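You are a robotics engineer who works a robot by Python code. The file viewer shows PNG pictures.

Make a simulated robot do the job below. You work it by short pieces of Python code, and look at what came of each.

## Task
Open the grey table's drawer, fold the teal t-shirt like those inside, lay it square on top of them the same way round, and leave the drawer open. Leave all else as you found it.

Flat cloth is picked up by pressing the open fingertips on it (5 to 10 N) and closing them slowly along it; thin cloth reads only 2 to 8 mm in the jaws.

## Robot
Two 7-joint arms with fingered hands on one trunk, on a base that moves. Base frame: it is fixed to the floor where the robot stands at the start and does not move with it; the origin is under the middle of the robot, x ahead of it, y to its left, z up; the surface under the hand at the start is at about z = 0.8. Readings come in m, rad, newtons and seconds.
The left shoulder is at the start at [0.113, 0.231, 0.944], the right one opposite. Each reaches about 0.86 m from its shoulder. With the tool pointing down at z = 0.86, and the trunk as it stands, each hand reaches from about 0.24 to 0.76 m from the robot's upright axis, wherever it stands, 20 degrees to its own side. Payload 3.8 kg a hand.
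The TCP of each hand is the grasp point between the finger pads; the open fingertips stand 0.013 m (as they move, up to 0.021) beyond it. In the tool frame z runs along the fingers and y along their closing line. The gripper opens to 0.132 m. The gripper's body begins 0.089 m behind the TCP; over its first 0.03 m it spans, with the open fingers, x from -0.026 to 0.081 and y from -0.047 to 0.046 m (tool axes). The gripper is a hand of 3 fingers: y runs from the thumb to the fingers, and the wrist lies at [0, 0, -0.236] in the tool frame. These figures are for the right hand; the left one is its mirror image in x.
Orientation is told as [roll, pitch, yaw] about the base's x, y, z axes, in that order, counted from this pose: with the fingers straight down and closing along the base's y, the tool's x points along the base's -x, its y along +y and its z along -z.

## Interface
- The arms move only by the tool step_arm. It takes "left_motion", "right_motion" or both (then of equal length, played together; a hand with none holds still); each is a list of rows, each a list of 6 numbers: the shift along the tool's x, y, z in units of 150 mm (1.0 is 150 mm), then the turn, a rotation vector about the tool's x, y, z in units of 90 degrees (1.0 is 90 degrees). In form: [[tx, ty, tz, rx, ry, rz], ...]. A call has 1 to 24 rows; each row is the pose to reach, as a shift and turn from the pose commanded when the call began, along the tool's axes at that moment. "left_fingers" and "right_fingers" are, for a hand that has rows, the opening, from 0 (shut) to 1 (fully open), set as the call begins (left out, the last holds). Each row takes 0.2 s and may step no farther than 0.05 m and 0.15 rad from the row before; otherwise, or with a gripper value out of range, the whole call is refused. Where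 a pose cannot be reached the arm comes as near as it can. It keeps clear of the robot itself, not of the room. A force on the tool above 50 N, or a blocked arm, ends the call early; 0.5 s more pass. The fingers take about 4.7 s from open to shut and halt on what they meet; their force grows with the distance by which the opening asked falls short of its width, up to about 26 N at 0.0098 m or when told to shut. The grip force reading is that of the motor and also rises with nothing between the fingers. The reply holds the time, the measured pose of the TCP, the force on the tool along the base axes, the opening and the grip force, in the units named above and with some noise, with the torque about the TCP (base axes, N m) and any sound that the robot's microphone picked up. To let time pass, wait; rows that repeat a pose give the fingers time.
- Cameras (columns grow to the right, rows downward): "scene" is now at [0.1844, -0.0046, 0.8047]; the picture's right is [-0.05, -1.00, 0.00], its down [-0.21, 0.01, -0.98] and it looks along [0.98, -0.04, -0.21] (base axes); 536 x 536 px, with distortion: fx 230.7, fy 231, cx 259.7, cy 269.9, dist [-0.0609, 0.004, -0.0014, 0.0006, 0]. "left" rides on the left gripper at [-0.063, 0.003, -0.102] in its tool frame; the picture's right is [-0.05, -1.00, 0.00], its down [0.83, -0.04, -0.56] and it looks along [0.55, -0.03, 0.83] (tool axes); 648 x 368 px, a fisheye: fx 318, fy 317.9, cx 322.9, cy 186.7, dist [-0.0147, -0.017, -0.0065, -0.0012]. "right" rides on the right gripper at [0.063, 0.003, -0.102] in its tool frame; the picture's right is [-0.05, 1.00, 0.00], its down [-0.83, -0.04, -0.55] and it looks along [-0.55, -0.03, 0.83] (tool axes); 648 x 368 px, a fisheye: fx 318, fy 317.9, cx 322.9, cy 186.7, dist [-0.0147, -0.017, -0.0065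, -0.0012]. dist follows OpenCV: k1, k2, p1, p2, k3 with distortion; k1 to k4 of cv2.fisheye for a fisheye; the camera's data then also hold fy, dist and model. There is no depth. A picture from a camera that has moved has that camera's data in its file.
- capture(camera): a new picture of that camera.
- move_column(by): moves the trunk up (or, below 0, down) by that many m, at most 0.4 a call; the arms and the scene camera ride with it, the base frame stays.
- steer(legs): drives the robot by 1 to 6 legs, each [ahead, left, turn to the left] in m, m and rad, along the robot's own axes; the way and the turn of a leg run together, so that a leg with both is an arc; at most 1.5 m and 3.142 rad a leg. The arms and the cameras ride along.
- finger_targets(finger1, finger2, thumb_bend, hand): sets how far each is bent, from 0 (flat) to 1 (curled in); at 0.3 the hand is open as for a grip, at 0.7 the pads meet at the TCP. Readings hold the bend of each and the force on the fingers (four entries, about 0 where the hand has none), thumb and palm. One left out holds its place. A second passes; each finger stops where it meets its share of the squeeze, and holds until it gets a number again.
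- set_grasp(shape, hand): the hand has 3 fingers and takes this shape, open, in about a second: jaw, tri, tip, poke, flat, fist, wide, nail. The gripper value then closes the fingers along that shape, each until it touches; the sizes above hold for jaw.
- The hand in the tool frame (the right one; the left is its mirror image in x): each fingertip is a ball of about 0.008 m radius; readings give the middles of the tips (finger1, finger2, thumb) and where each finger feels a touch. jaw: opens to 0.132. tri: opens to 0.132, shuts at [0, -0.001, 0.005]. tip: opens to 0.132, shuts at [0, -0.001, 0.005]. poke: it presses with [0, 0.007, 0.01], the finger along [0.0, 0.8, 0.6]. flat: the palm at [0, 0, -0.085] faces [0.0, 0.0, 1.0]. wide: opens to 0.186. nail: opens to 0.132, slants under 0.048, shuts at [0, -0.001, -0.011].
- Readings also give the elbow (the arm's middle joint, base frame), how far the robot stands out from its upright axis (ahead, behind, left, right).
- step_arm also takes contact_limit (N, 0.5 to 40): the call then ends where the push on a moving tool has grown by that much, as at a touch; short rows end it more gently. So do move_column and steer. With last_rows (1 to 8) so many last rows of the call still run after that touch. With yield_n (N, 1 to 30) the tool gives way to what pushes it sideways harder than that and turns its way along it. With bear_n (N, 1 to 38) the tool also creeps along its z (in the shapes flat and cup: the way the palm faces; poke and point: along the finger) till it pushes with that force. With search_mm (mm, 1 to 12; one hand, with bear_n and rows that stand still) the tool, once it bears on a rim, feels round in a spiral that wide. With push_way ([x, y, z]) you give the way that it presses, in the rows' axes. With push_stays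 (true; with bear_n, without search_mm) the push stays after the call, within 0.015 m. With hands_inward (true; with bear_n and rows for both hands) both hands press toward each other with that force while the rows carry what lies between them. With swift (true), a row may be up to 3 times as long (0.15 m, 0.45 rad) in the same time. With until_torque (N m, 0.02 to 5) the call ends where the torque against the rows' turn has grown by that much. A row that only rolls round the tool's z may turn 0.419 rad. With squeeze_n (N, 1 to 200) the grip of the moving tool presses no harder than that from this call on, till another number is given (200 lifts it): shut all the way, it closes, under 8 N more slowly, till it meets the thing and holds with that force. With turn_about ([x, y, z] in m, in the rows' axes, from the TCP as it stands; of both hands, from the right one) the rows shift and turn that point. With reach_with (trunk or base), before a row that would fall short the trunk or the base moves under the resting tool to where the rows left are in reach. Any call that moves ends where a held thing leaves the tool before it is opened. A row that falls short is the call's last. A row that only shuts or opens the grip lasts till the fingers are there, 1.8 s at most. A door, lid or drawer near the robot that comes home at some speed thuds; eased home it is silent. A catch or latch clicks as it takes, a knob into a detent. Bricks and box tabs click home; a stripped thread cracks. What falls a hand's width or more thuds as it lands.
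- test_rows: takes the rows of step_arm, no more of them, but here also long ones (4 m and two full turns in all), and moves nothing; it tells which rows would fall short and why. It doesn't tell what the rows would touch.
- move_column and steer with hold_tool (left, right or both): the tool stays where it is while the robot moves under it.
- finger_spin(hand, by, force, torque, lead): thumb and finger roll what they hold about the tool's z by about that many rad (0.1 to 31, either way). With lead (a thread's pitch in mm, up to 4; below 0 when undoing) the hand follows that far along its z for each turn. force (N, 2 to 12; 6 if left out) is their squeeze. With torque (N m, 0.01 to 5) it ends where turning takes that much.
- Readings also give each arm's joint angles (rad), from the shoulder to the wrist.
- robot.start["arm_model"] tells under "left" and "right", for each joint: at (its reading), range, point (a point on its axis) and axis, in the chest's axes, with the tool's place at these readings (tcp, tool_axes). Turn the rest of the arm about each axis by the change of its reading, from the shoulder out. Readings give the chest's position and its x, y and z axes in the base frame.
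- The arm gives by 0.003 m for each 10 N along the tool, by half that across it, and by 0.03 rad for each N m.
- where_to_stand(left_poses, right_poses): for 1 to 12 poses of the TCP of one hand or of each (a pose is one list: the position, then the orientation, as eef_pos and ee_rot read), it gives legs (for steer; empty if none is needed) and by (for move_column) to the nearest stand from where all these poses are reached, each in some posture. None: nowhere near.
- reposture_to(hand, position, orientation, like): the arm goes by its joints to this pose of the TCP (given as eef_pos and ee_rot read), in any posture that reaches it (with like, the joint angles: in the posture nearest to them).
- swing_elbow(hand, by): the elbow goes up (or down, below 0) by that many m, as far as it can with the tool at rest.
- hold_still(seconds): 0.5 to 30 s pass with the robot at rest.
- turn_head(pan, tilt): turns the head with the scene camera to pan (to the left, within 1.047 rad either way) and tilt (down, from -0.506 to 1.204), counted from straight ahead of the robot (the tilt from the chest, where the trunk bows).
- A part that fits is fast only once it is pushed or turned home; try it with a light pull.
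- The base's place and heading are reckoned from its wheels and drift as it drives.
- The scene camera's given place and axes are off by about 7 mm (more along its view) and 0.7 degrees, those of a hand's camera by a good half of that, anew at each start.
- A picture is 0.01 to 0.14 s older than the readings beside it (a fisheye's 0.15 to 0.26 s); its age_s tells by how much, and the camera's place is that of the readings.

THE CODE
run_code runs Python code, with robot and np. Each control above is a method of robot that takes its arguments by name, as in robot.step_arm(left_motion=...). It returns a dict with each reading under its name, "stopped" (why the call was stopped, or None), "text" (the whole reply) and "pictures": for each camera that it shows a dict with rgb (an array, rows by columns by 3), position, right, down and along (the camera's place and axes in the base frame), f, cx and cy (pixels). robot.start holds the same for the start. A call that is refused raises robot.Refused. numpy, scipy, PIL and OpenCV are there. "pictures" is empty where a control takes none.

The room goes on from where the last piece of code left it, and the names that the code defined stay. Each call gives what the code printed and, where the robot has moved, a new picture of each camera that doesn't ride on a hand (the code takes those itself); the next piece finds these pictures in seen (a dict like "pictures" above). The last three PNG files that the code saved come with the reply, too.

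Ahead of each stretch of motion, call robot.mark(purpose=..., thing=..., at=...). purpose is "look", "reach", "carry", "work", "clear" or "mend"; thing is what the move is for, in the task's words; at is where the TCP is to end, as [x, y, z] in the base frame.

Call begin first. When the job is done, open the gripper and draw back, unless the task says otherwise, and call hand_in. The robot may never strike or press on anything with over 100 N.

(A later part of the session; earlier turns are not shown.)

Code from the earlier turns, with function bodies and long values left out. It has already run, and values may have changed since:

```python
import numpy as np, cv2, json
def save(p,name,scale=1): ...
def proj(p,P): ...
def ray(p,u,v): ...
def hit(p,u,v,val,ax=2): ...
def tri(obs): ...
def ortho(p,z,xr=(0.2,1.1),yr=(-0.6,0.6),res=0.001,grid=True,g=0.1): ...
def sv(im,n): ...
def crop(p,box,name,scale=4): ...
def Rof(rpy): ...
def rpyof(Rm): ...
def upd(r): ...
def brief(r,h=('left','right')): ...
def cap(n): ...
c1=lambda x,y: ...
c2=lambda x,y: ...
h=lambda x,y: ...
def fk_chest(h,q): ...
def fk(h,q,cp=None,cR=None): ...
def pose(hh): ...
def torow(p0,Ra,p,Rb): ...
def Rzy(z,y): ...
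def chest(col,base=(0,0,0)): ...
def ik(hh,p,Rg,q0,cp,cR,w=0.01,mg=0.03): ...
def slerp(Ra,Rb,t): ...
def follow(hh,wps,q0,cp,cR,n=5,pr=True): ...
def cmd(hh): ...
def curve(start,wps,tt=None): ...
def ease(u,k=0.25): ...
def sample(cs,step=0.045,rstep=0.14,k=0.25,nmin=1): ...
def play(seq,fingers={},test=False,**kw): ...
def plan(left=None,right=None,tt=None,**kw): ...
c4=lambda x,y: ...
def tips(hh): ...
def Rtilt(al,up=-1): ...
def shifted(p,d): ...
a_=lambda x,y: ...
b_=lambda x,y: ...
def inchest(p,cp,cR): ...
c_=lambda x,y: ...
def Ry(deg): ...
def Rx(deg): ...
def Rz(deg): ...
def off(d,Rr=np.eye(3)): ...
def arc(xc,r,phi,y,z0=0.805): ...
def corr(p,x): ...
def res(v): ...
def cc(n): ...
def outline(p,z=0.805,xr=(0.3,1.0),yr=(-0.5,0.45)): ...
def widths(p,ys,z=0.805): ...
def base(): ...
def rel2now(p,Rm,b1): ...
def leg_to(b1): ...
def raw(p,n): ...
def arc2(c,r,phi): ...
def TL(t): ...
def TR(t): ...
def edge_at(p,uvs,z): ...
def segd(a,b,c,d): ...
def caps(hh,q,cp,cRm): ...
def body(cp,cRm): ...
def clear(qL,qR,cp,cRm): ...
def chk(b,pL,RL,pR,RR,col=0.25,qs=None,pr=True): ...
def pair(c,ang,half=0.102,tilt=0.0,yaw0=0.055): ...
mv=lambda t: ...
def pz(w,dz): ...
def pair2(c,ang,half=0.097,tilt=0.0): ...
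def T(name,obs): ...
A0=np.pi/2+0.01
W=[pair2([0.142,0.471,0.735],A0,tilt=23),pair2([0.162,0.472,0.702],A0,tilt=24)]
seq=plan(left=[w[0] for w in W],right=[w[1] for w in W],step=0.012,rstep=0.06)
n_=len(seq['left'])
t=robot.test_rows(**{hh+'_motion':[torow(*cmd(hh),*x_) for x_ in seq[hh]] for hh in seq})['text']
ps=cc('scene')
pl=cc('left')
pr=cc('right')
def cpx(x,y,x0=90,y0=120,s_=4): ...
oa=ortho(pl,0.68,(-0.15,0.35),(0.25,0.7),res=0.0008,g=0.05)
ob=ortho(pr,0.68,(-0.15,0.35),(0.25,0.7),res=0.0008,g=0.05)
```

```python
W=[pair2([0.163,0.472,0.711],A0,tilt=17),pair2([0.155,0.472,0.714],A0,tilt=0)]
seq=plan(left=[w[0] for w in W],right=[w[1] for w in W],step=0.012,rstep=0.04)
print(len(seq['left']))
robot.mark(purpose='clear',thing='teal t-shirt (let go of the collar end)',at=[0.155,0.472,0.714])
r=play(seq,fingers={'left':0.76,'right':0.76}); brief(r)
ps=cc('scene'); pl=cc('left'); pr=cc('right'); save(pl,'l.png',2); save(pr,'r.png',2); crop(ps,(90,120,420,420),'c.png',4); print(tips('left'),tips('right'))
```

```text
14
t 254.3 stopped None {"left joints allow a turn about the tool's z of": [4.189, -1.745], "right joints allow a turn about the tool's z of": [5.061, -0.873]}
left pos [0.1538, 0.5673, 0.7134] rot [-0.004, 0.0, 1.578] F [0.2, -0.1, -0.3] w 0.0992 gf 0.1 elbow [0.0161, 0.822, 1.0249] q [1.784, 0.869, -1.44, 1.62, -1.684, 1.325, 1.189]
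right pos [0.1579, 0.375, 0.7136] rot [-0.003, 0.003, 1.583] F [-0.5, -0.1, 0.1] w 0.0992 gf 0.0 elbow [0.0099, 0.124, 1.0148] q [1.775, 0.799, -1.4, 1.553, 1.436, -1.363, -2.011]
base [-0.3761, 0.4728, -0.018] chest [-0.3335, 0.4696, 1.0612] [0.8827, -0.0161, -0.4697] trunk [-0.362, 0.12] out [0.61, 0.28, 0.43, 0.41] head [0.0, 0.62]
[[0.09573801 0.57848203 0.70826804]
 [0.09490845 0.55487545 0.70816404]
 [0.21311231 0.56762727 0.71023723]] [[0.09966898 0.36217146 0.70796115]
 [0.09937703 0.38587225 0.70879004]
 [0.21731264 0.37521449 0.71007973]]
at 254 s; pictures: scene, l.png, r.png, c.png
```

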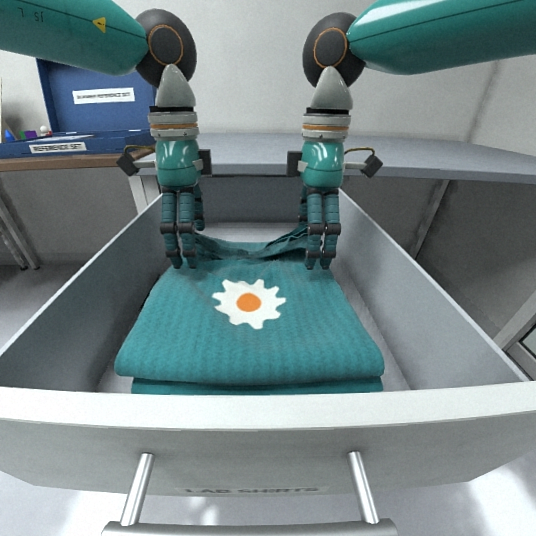

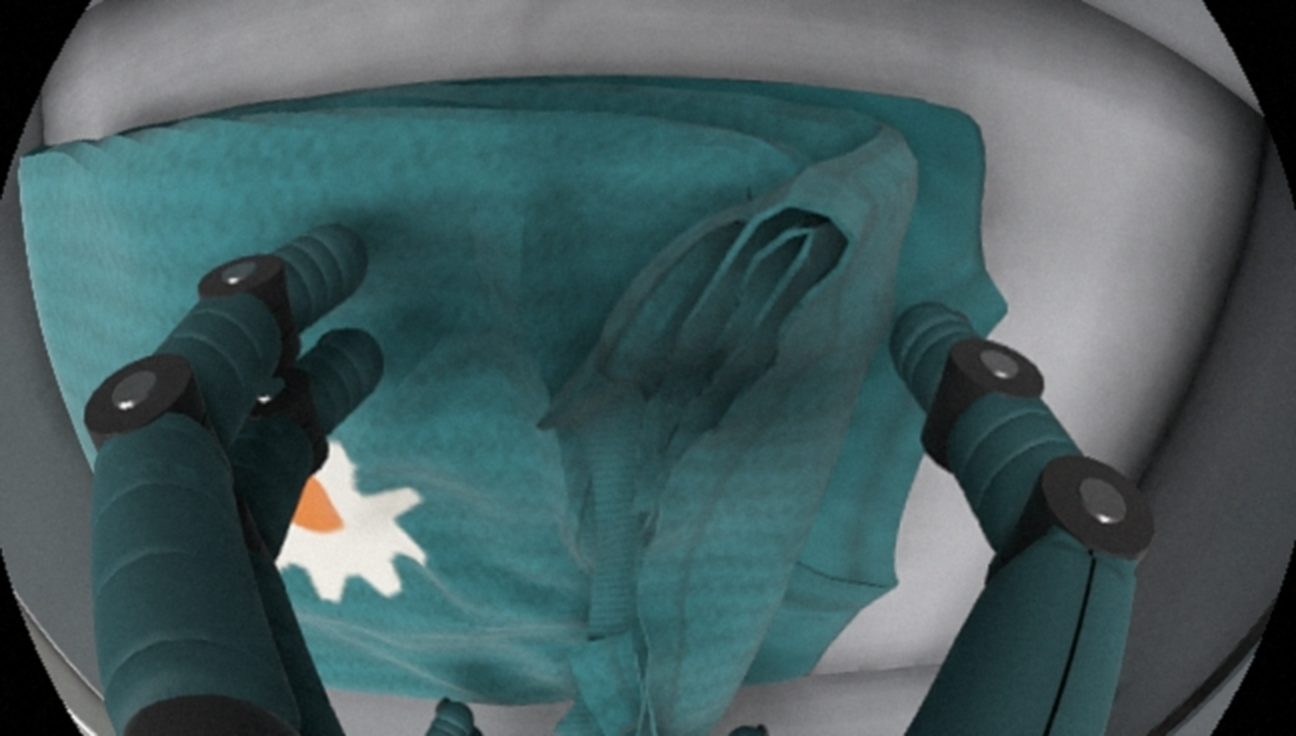

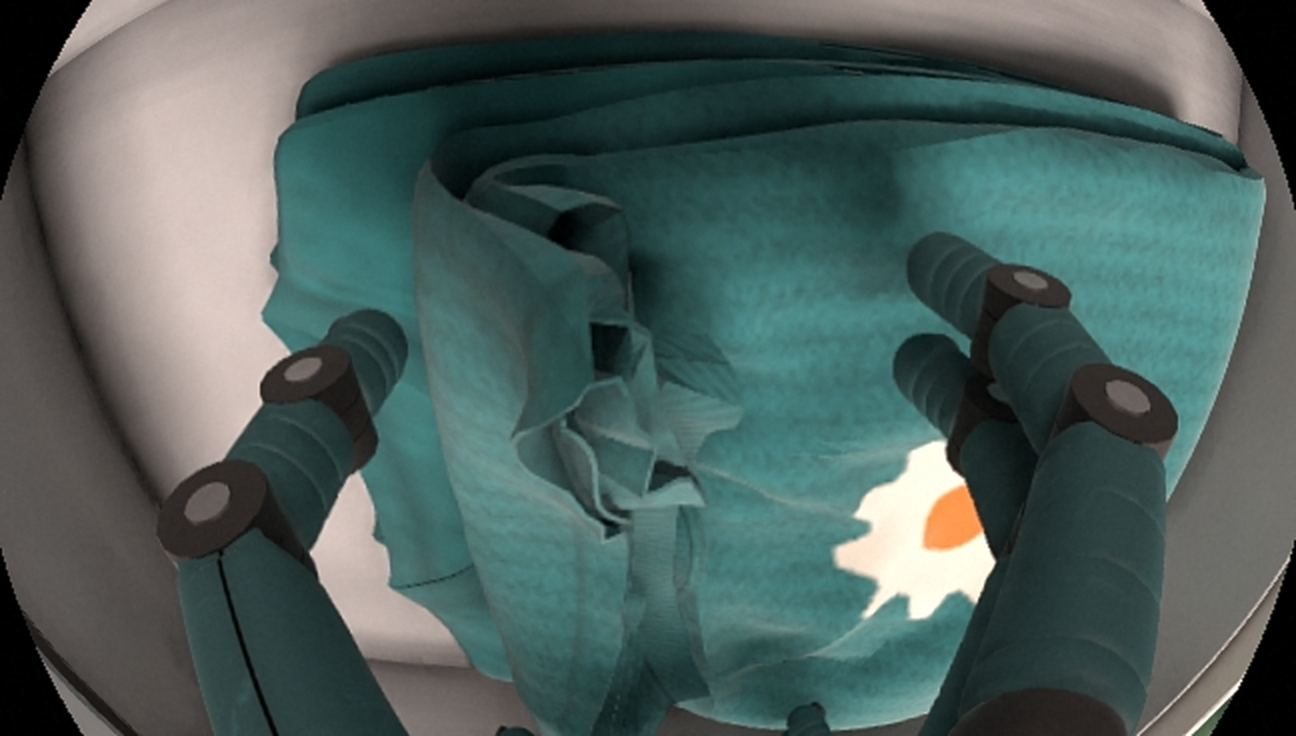

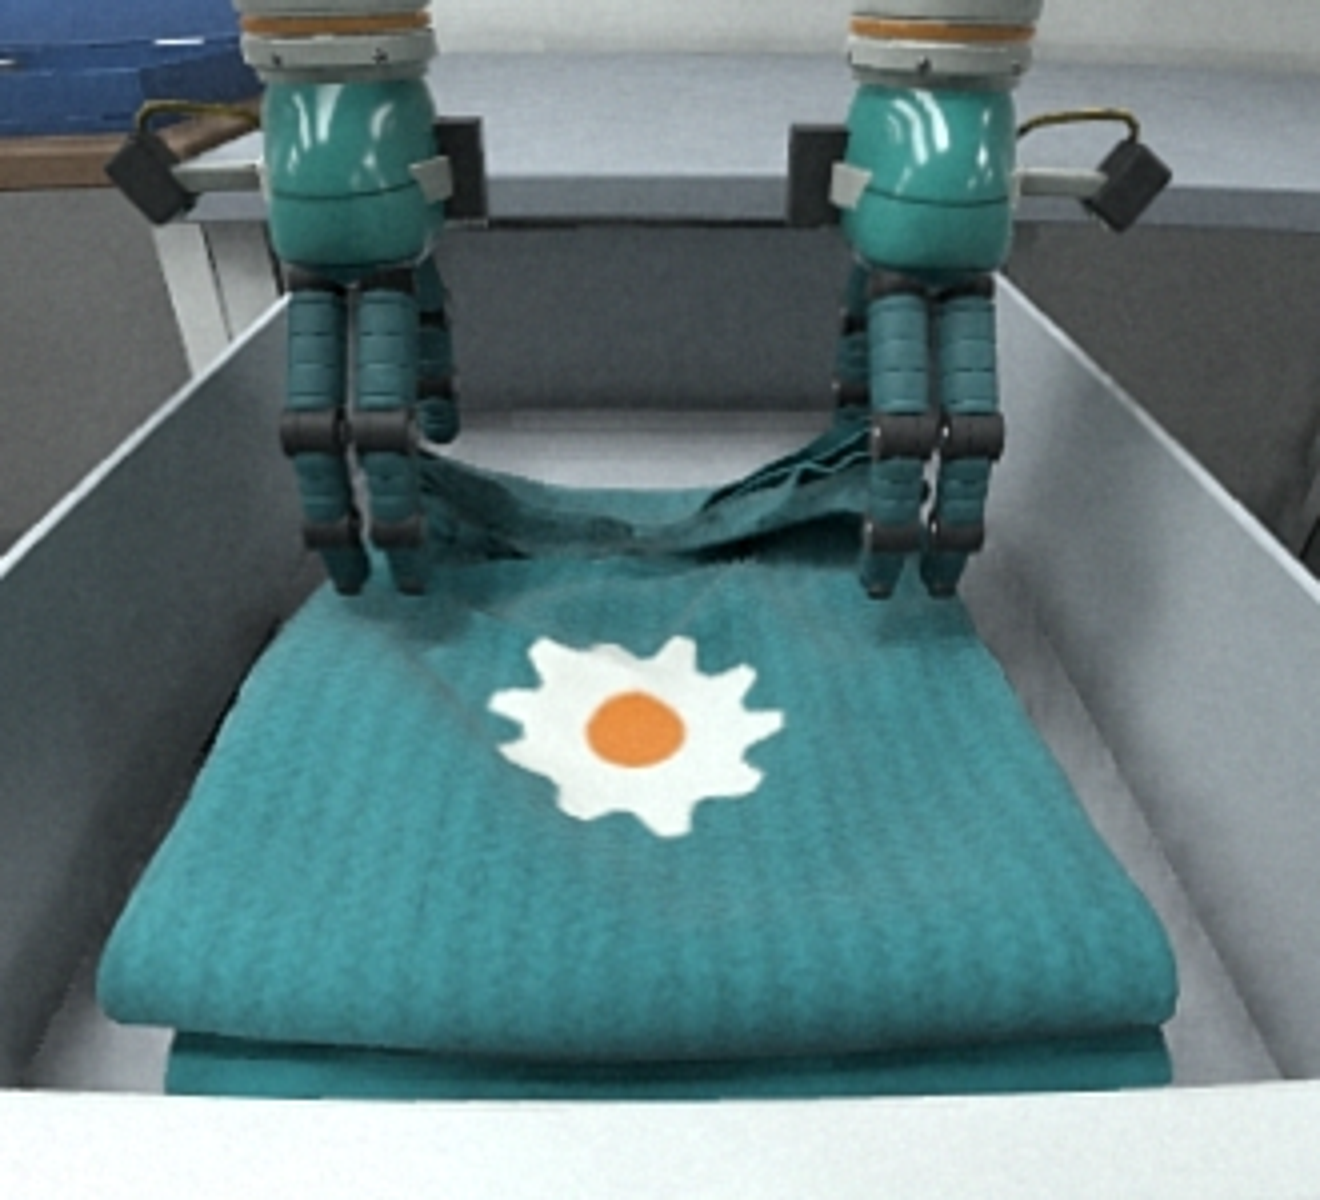

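```python
print('collar tip L',tri([(pl,)+tuple(h(540,427)),(pr,)+tuple(h(710,695))]))
print('petal top R',tri([(pl,)+tuple(h(425,558)),(pr,)+tuple(h(833,553)),(ps,)+cpx(680,637)]))
print('daisy',tri([(ps,)+cpx(634,693),(pl,)+tuple(h(343,528)),(pr,)+tuple(h(924,530))]))
for z_ in (0.67,0.68,0.69): print(z_,'tipR',hit(pr,*h(742,412),z_).round(3),'curlL',hit(pl,*h(915,160),z_).round(3),'curlR',hit(pr,*h(418,180),z_).round(3),'edgeL',hit(pl,*h(520,110),z_).round(3),'edgeR',hit(pr,*h(800,128),z_).round(3))
def Fpose(F,tl,w,half=0.093,yc=0.472):
    d=w/2+0.0085; Rr=pair2([0,0,0],A0,tilt=tl)[0][1]
    c_=np.array([F[0],yc,F[1]])-Rr@np.array([0,d,0.005])
    return pair2(c_,A0,half=half,tilt=tl)
WA=[Fpose((0.108,0.697),-10,0.0992,0.096),Fpose((0.135,0.687),-20,0.0992),Fpose((0.17,0.684),-27,0.0992),Fpose((0.20,0.683),-31,0.0992)]
WB=[Fpose((0.26,0.681),-35,0.05)]
for w_ in WA+WB: print(w_[0][0].round(3))
seq=plan(left=[w[0] for w in WA+WB],right=[w[1] for w in WA+WB],step=0.012,rstep=0.06); play(seq,test=True)
```

```text
collar tip L (array([0.13864704, 0.53595545, 0.69981414]), [array([ 6.3, -0.3]), array([3.7, 0.3])])
petal top R (array([0.09678691, 0.46338772, 0.68466267]), [array([7.7, 1.6]), array([11.2, -7.8]), array([-3.8, -2.3])])
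daisy (array([0.06507585, 0.47269181, 0.6796853 ]), [array([ 1.3, -0. ]), array([ 4.2, -3.3]), array([4. , 3.5])])
0.67 tipR [0.135 0.423 0.67 ] curlL [0.221 0.597 0.67 ] curlR [0.215 0.351 0.67 ] edgeL [0.128 0.6   0.67 ] edgeR [0.124 0.342 0.67 ]
0.68 tipR [0.136 0.415 0.68 ] curlL [0.216 0.599 0.68 ] curlR [0.211 0.348 0.68 ] edgeL [0.13  0.602 0.68 ] edgeR [0.126 0.34  0.68 ]
0.69 tipR [0.138 0.408 0.69 ] curlL [0.211 0.601 0.69 ] curlR [0.207 0.346 0.69 ] edgeL [0.132 0.604 0.69 ] edgeR [0.128 0.338 0.69 ]
[0.163 0.569 0.712]
[0.187 0.566 0.712]
[0.219 0.565 0.715]
[0.246 0.565 0.717]
[0.284 0.565 0.704]
26 rows; ['every row is in reach']
at 254 s; pictures: scene
```

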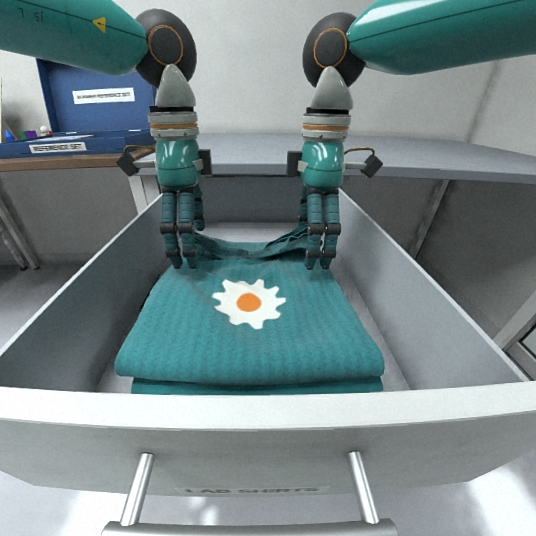

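```python
WA=[Fpose((0.108,0.699),-10,0.0992,0.096),Fpose((0.135,0.690),-20,0.0992),Fpose((0.17,0.688),-27,0.0992),Fpose((0.205,0.687),-31,0.0992)]
seq=plan(left=[w[0] for w in WA],right=[w[1] for w in WA],step=0.012,rstep=0.06)
robot.mark(purpose='work',thing='teal t-shirt (brush the collar end flat)',at=[0.25,0.472,0.72])
r=play(seq,contact_limit=8); brief(r)
ps=cc('scene'); pl=cc('left'); pr=cc('right'); save(pl,'l.png',2); save(pr,'r.png',2); crop(ps,(90,120,420,420),'c.png',4); print(tips('left'),tips('right'))
```

```text
t 259.9 stopped None {"left joints allow a turn about the tool's z of": [5.061, -2.094], "right joints allow a turn about the tool's z of": [6.109, -1.92]}
left pos [0.2508, 0.5636, 0.7206] rot [-0.541, 0.002, 1.581] F [-0.3, -0.4, -0.2] w 0.0996 gf 0.0 elbow [0.0151, 0.8231, 1.018] q [1.768, 0.866, -1.506, 1.684, -2.292, 1.152, 1.478]
right pos [0.2539, 0.3794, 0.7212] rot [-0.543, 0.002, 1.583] F [-0.6, -0.5, 0.1] w 0.0992 gf 0.1 elbow [0.008, 0.121, 1.0108] q [1.765, 0.806, -1.477, 1.63, 0.852, -1.148, -1.731]
base [-0.3761, 0.4728, -0.018] chest [-0.3334, 0.4696, 1.0609] [0.8825, -0.0161, -0.4701] trunk [-0.362, 0.12] out [0.7, 0.28, 0.43, 0.41] head [0.0, 0.62]
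[[0.203491   0.5746497  0.686507  ]
 [0.20292616 0.55104155 0.68595349]
 [0.30338031 0.56409178 0.7482248 ]] [[0.20689403 0.36665567 0.6863397 ]
 [0.20613979 0.39034973 0.68706284]
 [0.30666936 0.37959903 0.74872553]]
at 260 s; pictures: scene, l.png, r.png, c.png
```

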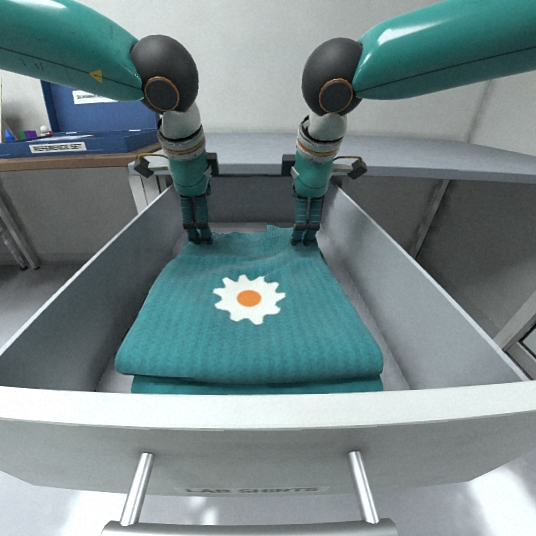

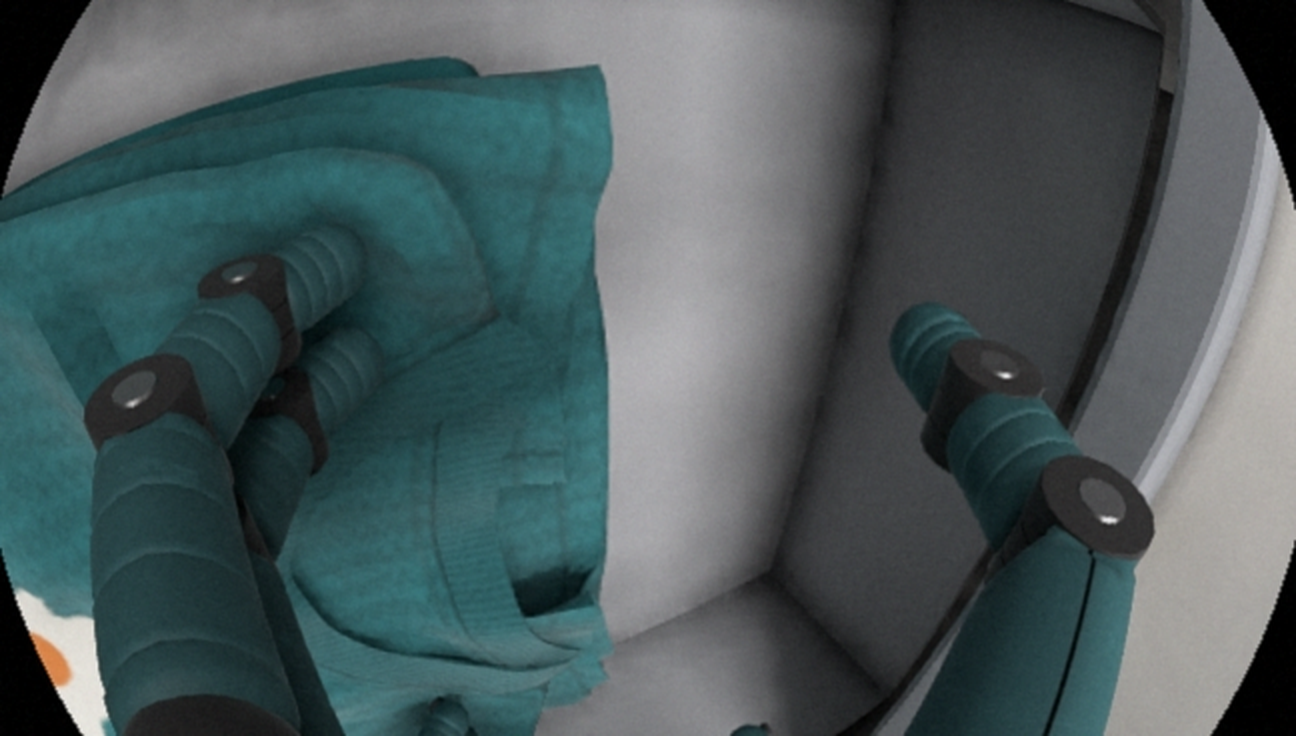

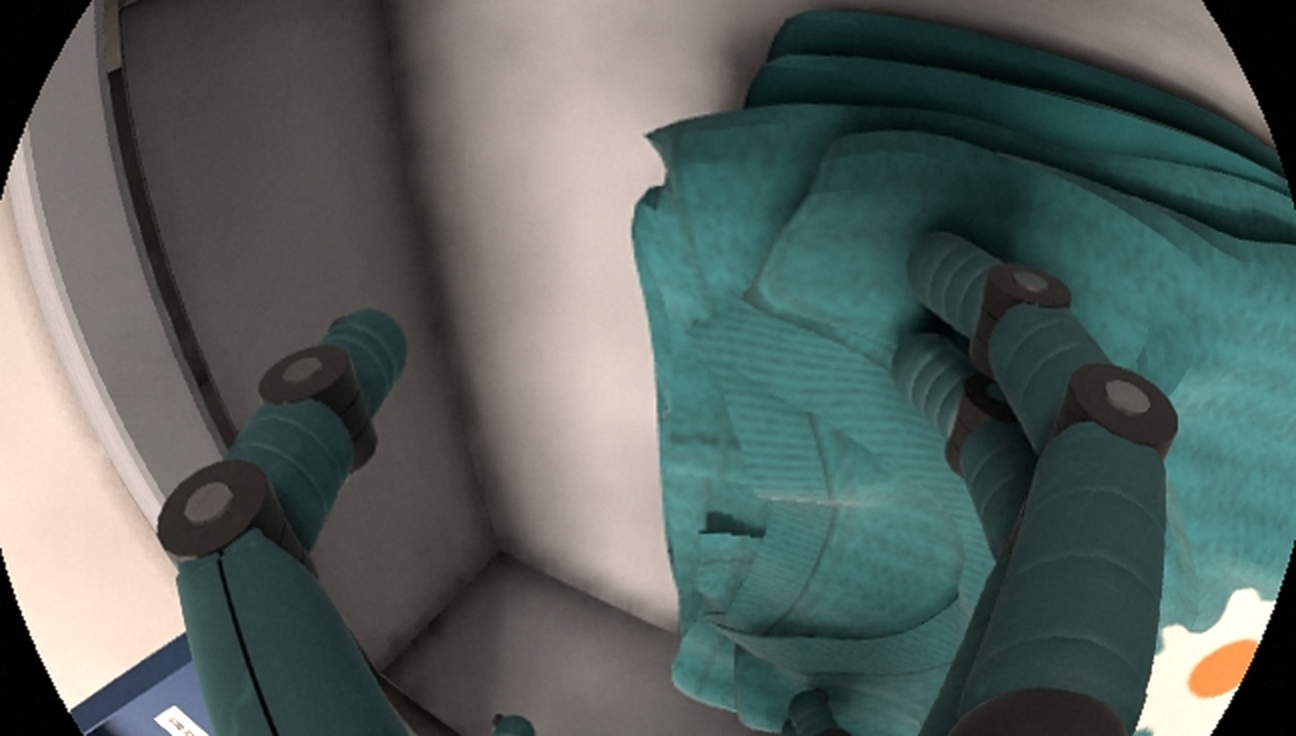

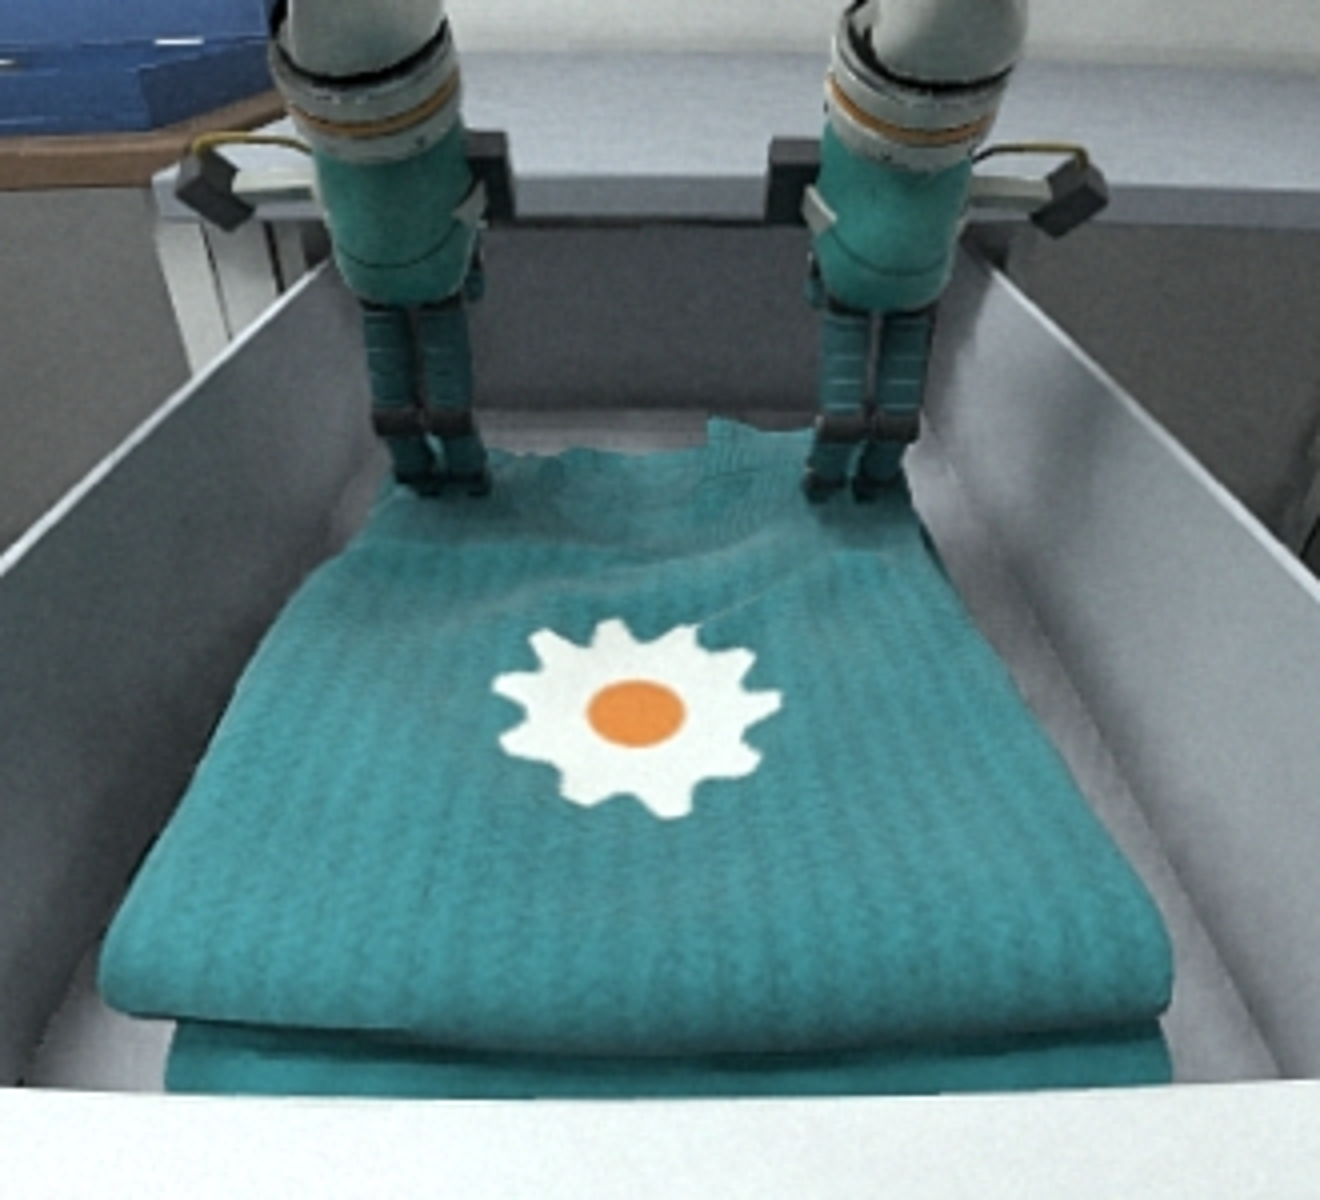

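```python
oa=ortho(pl,0.672,(0.05,0.38),(0.27,0.67),res=0.0006,g=0.05); ob=ortho(pr,0.672,(0.05,0.38),(0.27,0.67),res=0.0006,g=0.05)
sv(np.hstack([oa,ob]),'o.png')
sv(ortho(ps,0.678,(-0.15,0.38),(0.25,0.7),res=0.0006,g=0.05),'o2.png')
print('hem corner L',tri([(pl,)+tuple(h(600,66)),(pr,)+tuple(h(675,680))]))
print('collar tip R',tri([(pr,)+tuple(h(692,325)),(pl,)+tuple(h(608,640))]))
print('collar tip L',tri([(pl,)+tuple(h(510,320)),(pr,)+tuple(h(705,620))]))
print('neck low',tri([(pl,)+tuple(h(292,575)),(pr,)+tuple(h(960,598))]))
print('flap',tri([(pl,)+tuple(h(590,570)),(pr,)+tuple(h(700,533)),(ps,)+cpx(710,418)]))
print('daisy',tri([(pl,)+tuple(h(40,660)),(pr,)+tuple(h(1230,668)),(ps,)+cpx(636,713)]))
```

```text
hem corner L (array([0.27530104, 0.60589757, 0.66966899]), [array([9.3, 0.5]), array([4.4, 0.1])])
collar tip R (array([0.26974597, 0.39804844, 0.68251326]), [array([-4.7,  0.1]), array([-3., -0.])])
collar tip L (array([0.25672551, 0.54048346, 0.66846827]), [array([16.6,  0. ]), array([10.5,  1.4])])
neck low (array([0.17273441, 0.47741822, 0.66919784]), [array([ 4.5, -2. ]), array([4.1, 2.2])])
flap (array([0.25907467, 0.44933054, 0.69421493]), [array([ 1.1, 14. ]), array([ -2., -12.]), array([-5. ,  1.5])])
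daisy (array([0.0577027 , 0.47295846, 0.67516658]), [array([ 1.5, -1.7]), array([-0. ,  3.7]), array([0.5, 0.7])])
at 260 s; pictures: o.png, o2.png
```

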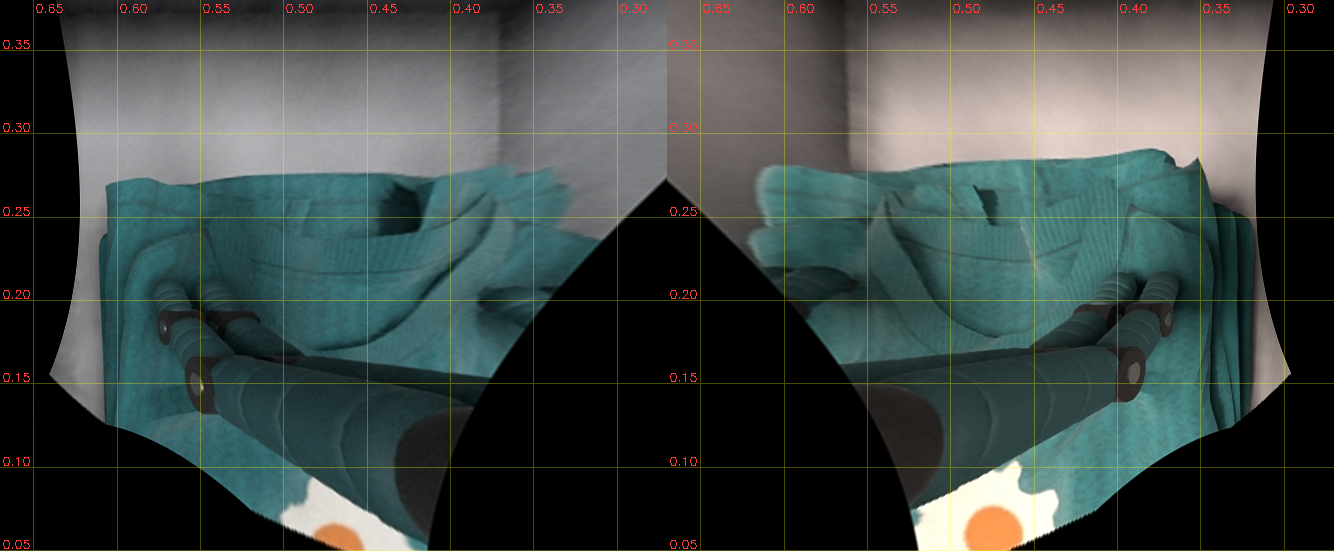

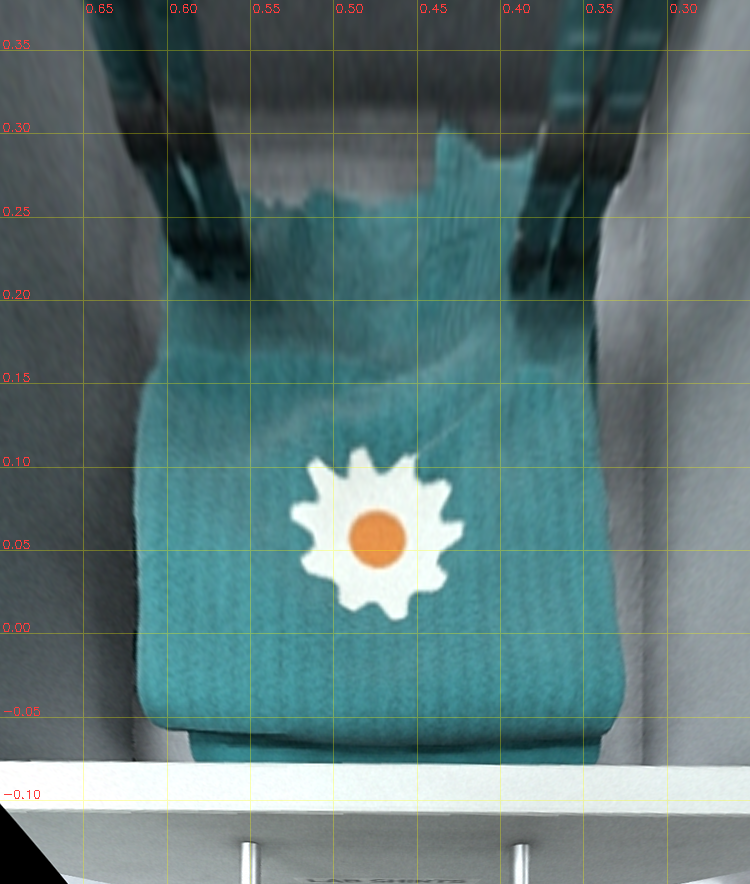

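```python
def Fp(x,y,z,tl,w=0.0992):
    d=w/2+0.0085; Rr=pair2([0,0,0],A0,tilt=tl)[0][1]
    return (np.array([x,y,z])-Rr@np.array([0,d,0.005]),Rr)
WL=[Fp(0.207,0.565,0.677,-32),Fp(0.219,0.568,0.675,-34)]
WR=[Fp(0.207,0.377,0.678,-32),Fp(0.217,0.361,0.676,-34)]
seq=plan(left=WL,right=WR,step=0.005,rstep=0.06); print(len(seq['left']))
robot.mark(purpose='work',thing='teal t-shirt (smooth the shoulders)',at=[0.263,0.465,0.712])
r=play(seq,contact_limit=5); brief(r)
ps=cc('scene'); pl=cc('left'); pr=cc('right'); save(pl,'l.png',2); save(pr,'r.png',2); crop(ps,(90,120,420,420),'c.png',4); print(tips('left'),tips('right'))
```

```text
9
t 262.5 stopped None {"left joints allow a turn about the tool's z of": [5.236, -2.094], "right joints allow a turn about the tool's z of": [6.283, -2.094]}
left pos [0.264, 0.5669, 0.7118] rot [-0.592, 0.005, 1.583] F [-1.5, -0.9, 2.4] w 0.1012 gf 0.1 elbow [0.0139, 0.8221, 1.008] q [1.74, 0.853, -1.51, 1.651, -2.37, 1.119, 1.499]
right pos [0.263, 0.3623, 0.7137] rot [-0.595, 0.003, 1.58] F [-1.4, 1.1, 2.7] w 0.0992 gf 0.2 elbow [0.0021, 0.1089, 1.0049] q [1.733, 0.836, -1.489, 1.635, 0.771, -1.108, -1.709]
base [-0.3761, 0.4728, -0.018] chest [-0.334, 0.4697, 1.0609] [0.8827, -0.0162, -0.4697] trunk [-0.362, 0.12] out [0.71, 0.28, 0.43, 0.42] head [0.0, 0.62]
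[[0.2199678  0.57777898 0.67487328]
 [0.21800796 0.55405688 0.67564842]
 [0.31510154 0.56757501 0.7420694 ]] [[0.21783324 0.34967196 0.67644794]
 [0.21801581 0.37427758 0.67737548]
 [0.3142675  0.36236254 0.74393143]]
at 263 s; pictures: scene, l.png, r.png, c.png
```

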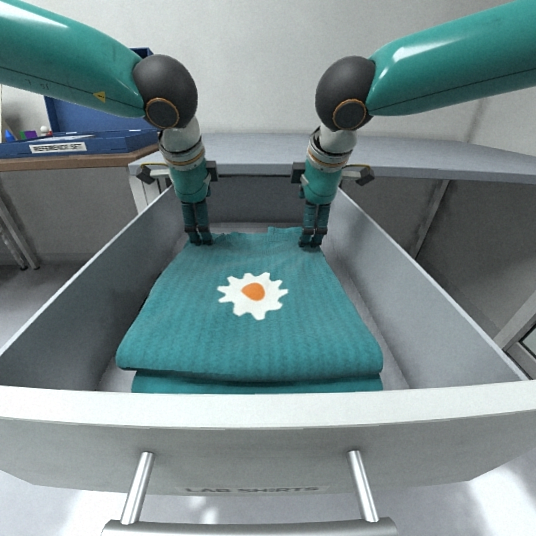

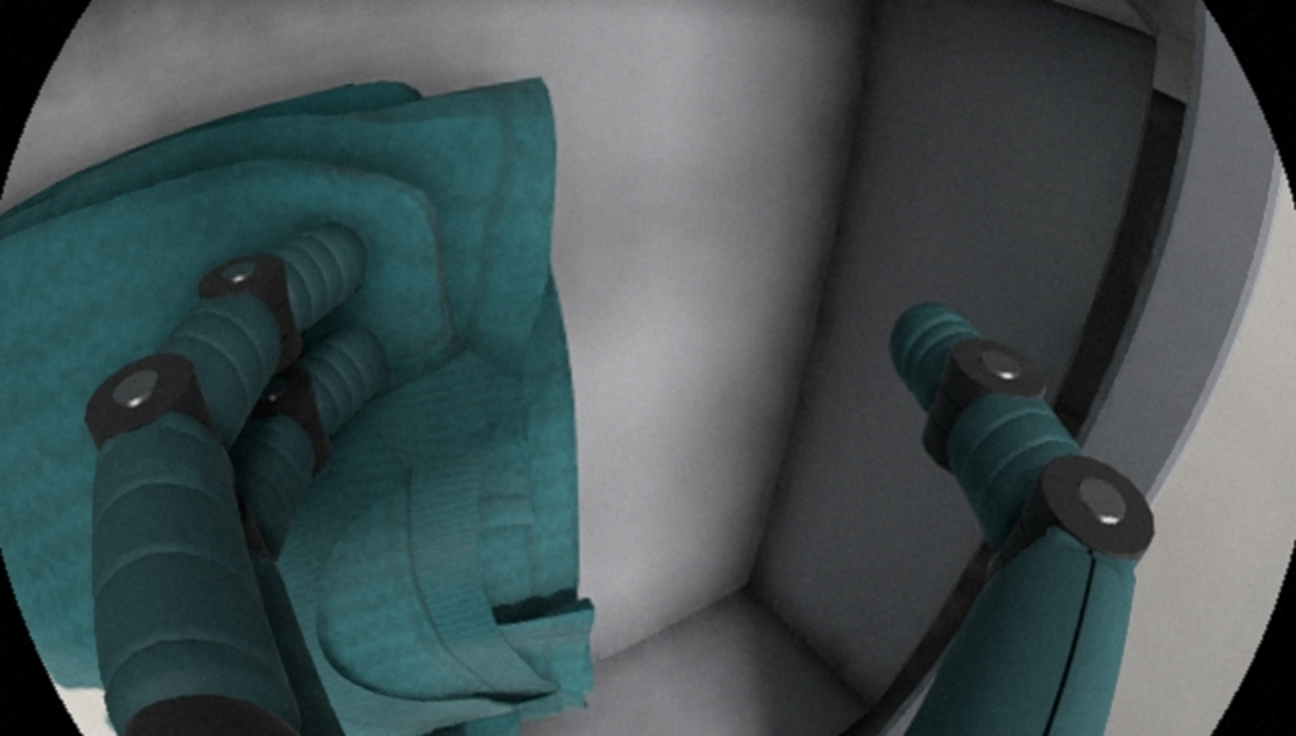

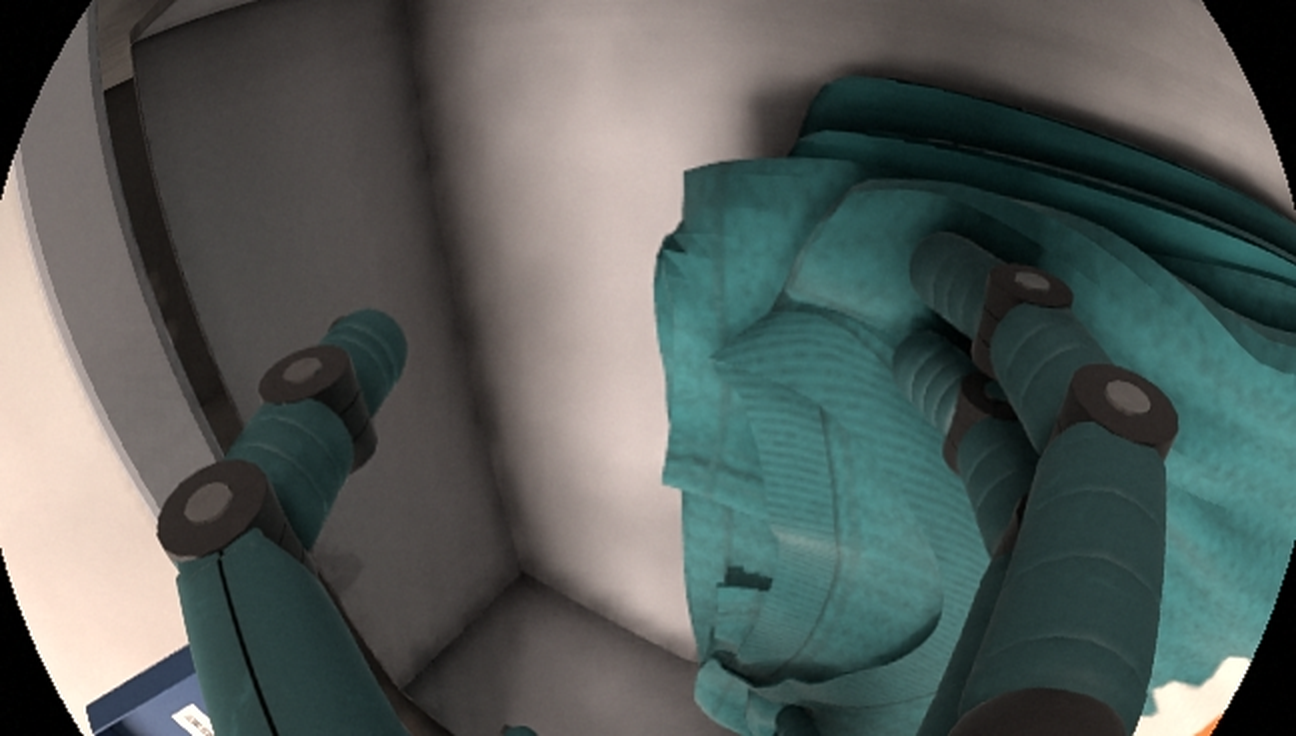

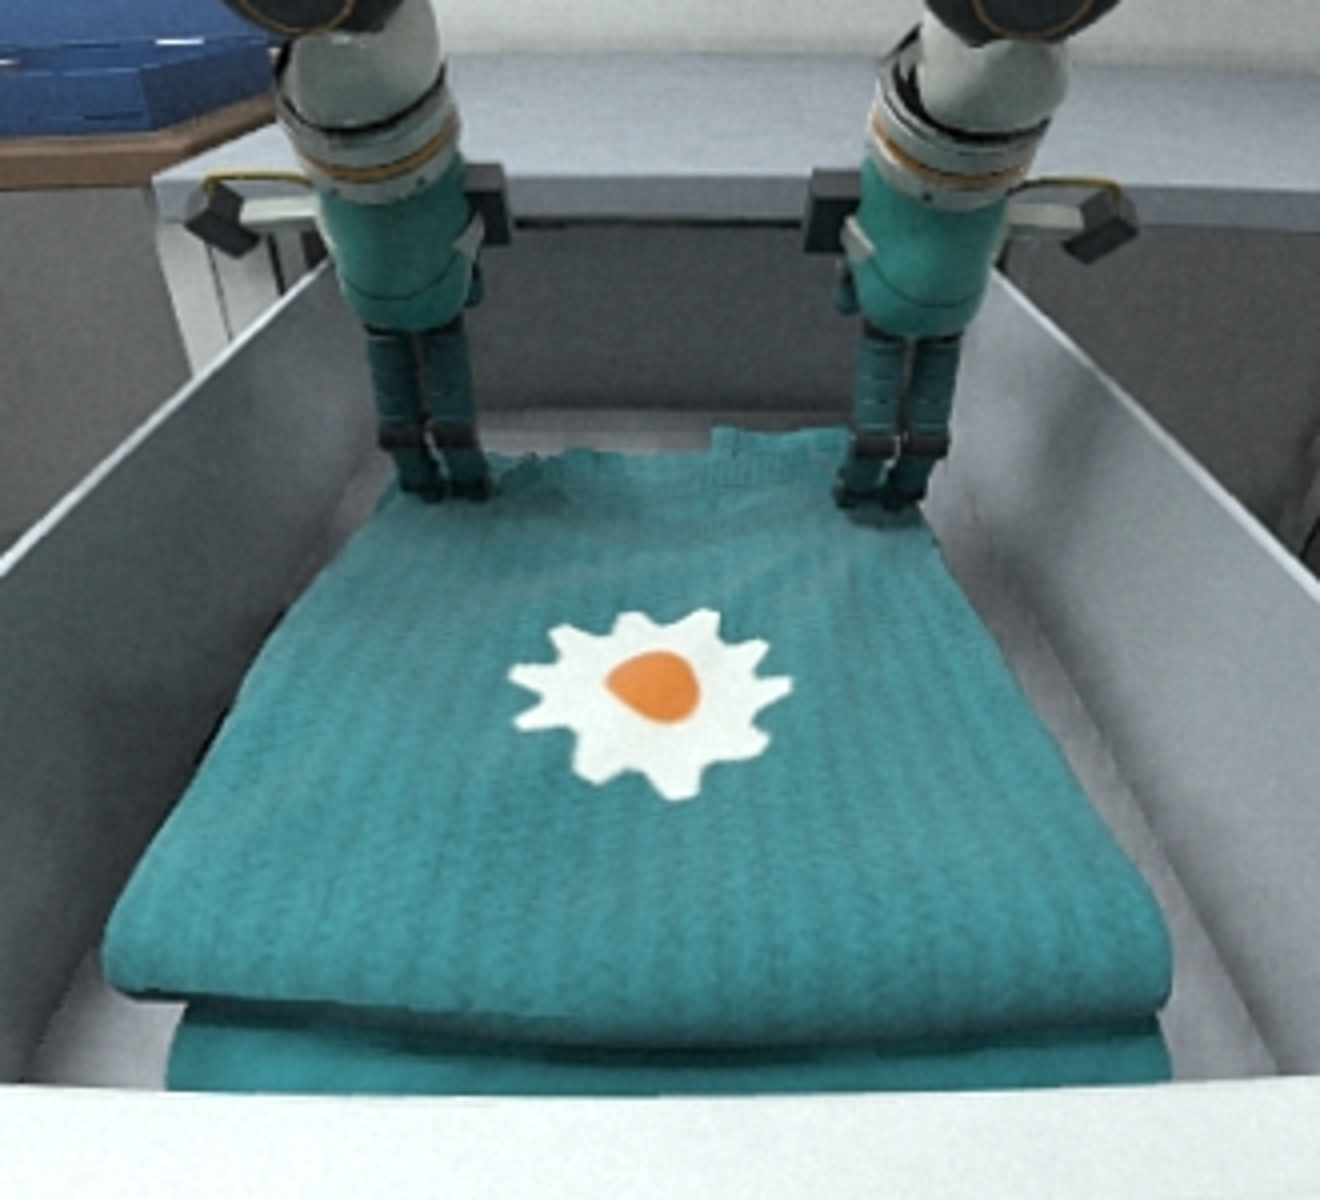

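```python
def Hp(x,y,z,tl): return (np.array([x,y,z]),pair2([0,0,0],A0,tilt=tl)[0][1])
WL=[Hp(0.257,0.567,0.732,-34),Hp(0.205,0.575,0.81,-26),Hp(0.11,0.60,0.93,-8)]
WR=[Hp(0.256,0.362,0.734,-34),Hp(0.205,0.358,0.81,-26),Hp(0.11,0.34,0.93,-8)]
seq=plan(left=WL,right=WR,step=0.025,rstep=0.08); print(len(seq['left']))
robot.mark(purpose='clear',thing='teal t-shirt (laid on the stack)',at=[0.11,0.47,0.93])
r=play(seq); brief(r)
ps=cc('scene'); pl=cc('left'); pr=cc('right'); save(pl,'l.png',2); save(pr,'r.png',2)
oa=ortho(pl,0.668,(-0.15,0.35),(0.27,0.67),res=0.0007,g=0.05); ob=ortho(pr,0.668,(-0.15,0.35),(0.27,0.67),res=0.0007,g=0.05)
sv(np.hstack([oa,ob]),'o.png')
```

```text
15
t 266.0 stopped None {"left joints allow a turn about the tool's z of": [4.363, -1.571], "right joints allow a turn about the tool's z of": [4.887, -1.047]}
left pos [0.1099, 0.5995, 0.929] rot [-0.139, 0.005, 1.579] F [0.1, -0.3, -0.3] w 0.1004 gf 0.1 elbow [-0.0222, 0.882, 1.1392] q [2.082, 1.176, -1.246, 2.004, -1.454, 1.588, 1.335]
right pos [0.1102, 0.3397, 0.9294] rot [-0.145, 0.005, 1.581] F [-0.2, -0.5, -0.2] w 0.1008 gf 0.0 elbow [-0.0249, 0.0613, 1.134] q [2.075, 1.115, -1.223, 1.967, 1.667, -1.611, -1.841]
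base [-0.3761, 0.4728, -0.018] chest [-0.3335, 0.4696, 1.0615] [0.8829, -0.0161, -0.4694] trunk [-0.362, 0.12] out [0.56, 0.28, 0.48, 0.46] head [0.0, 0.62]
at 266 s; pictures: scene, l.png, r.png, o.png
```

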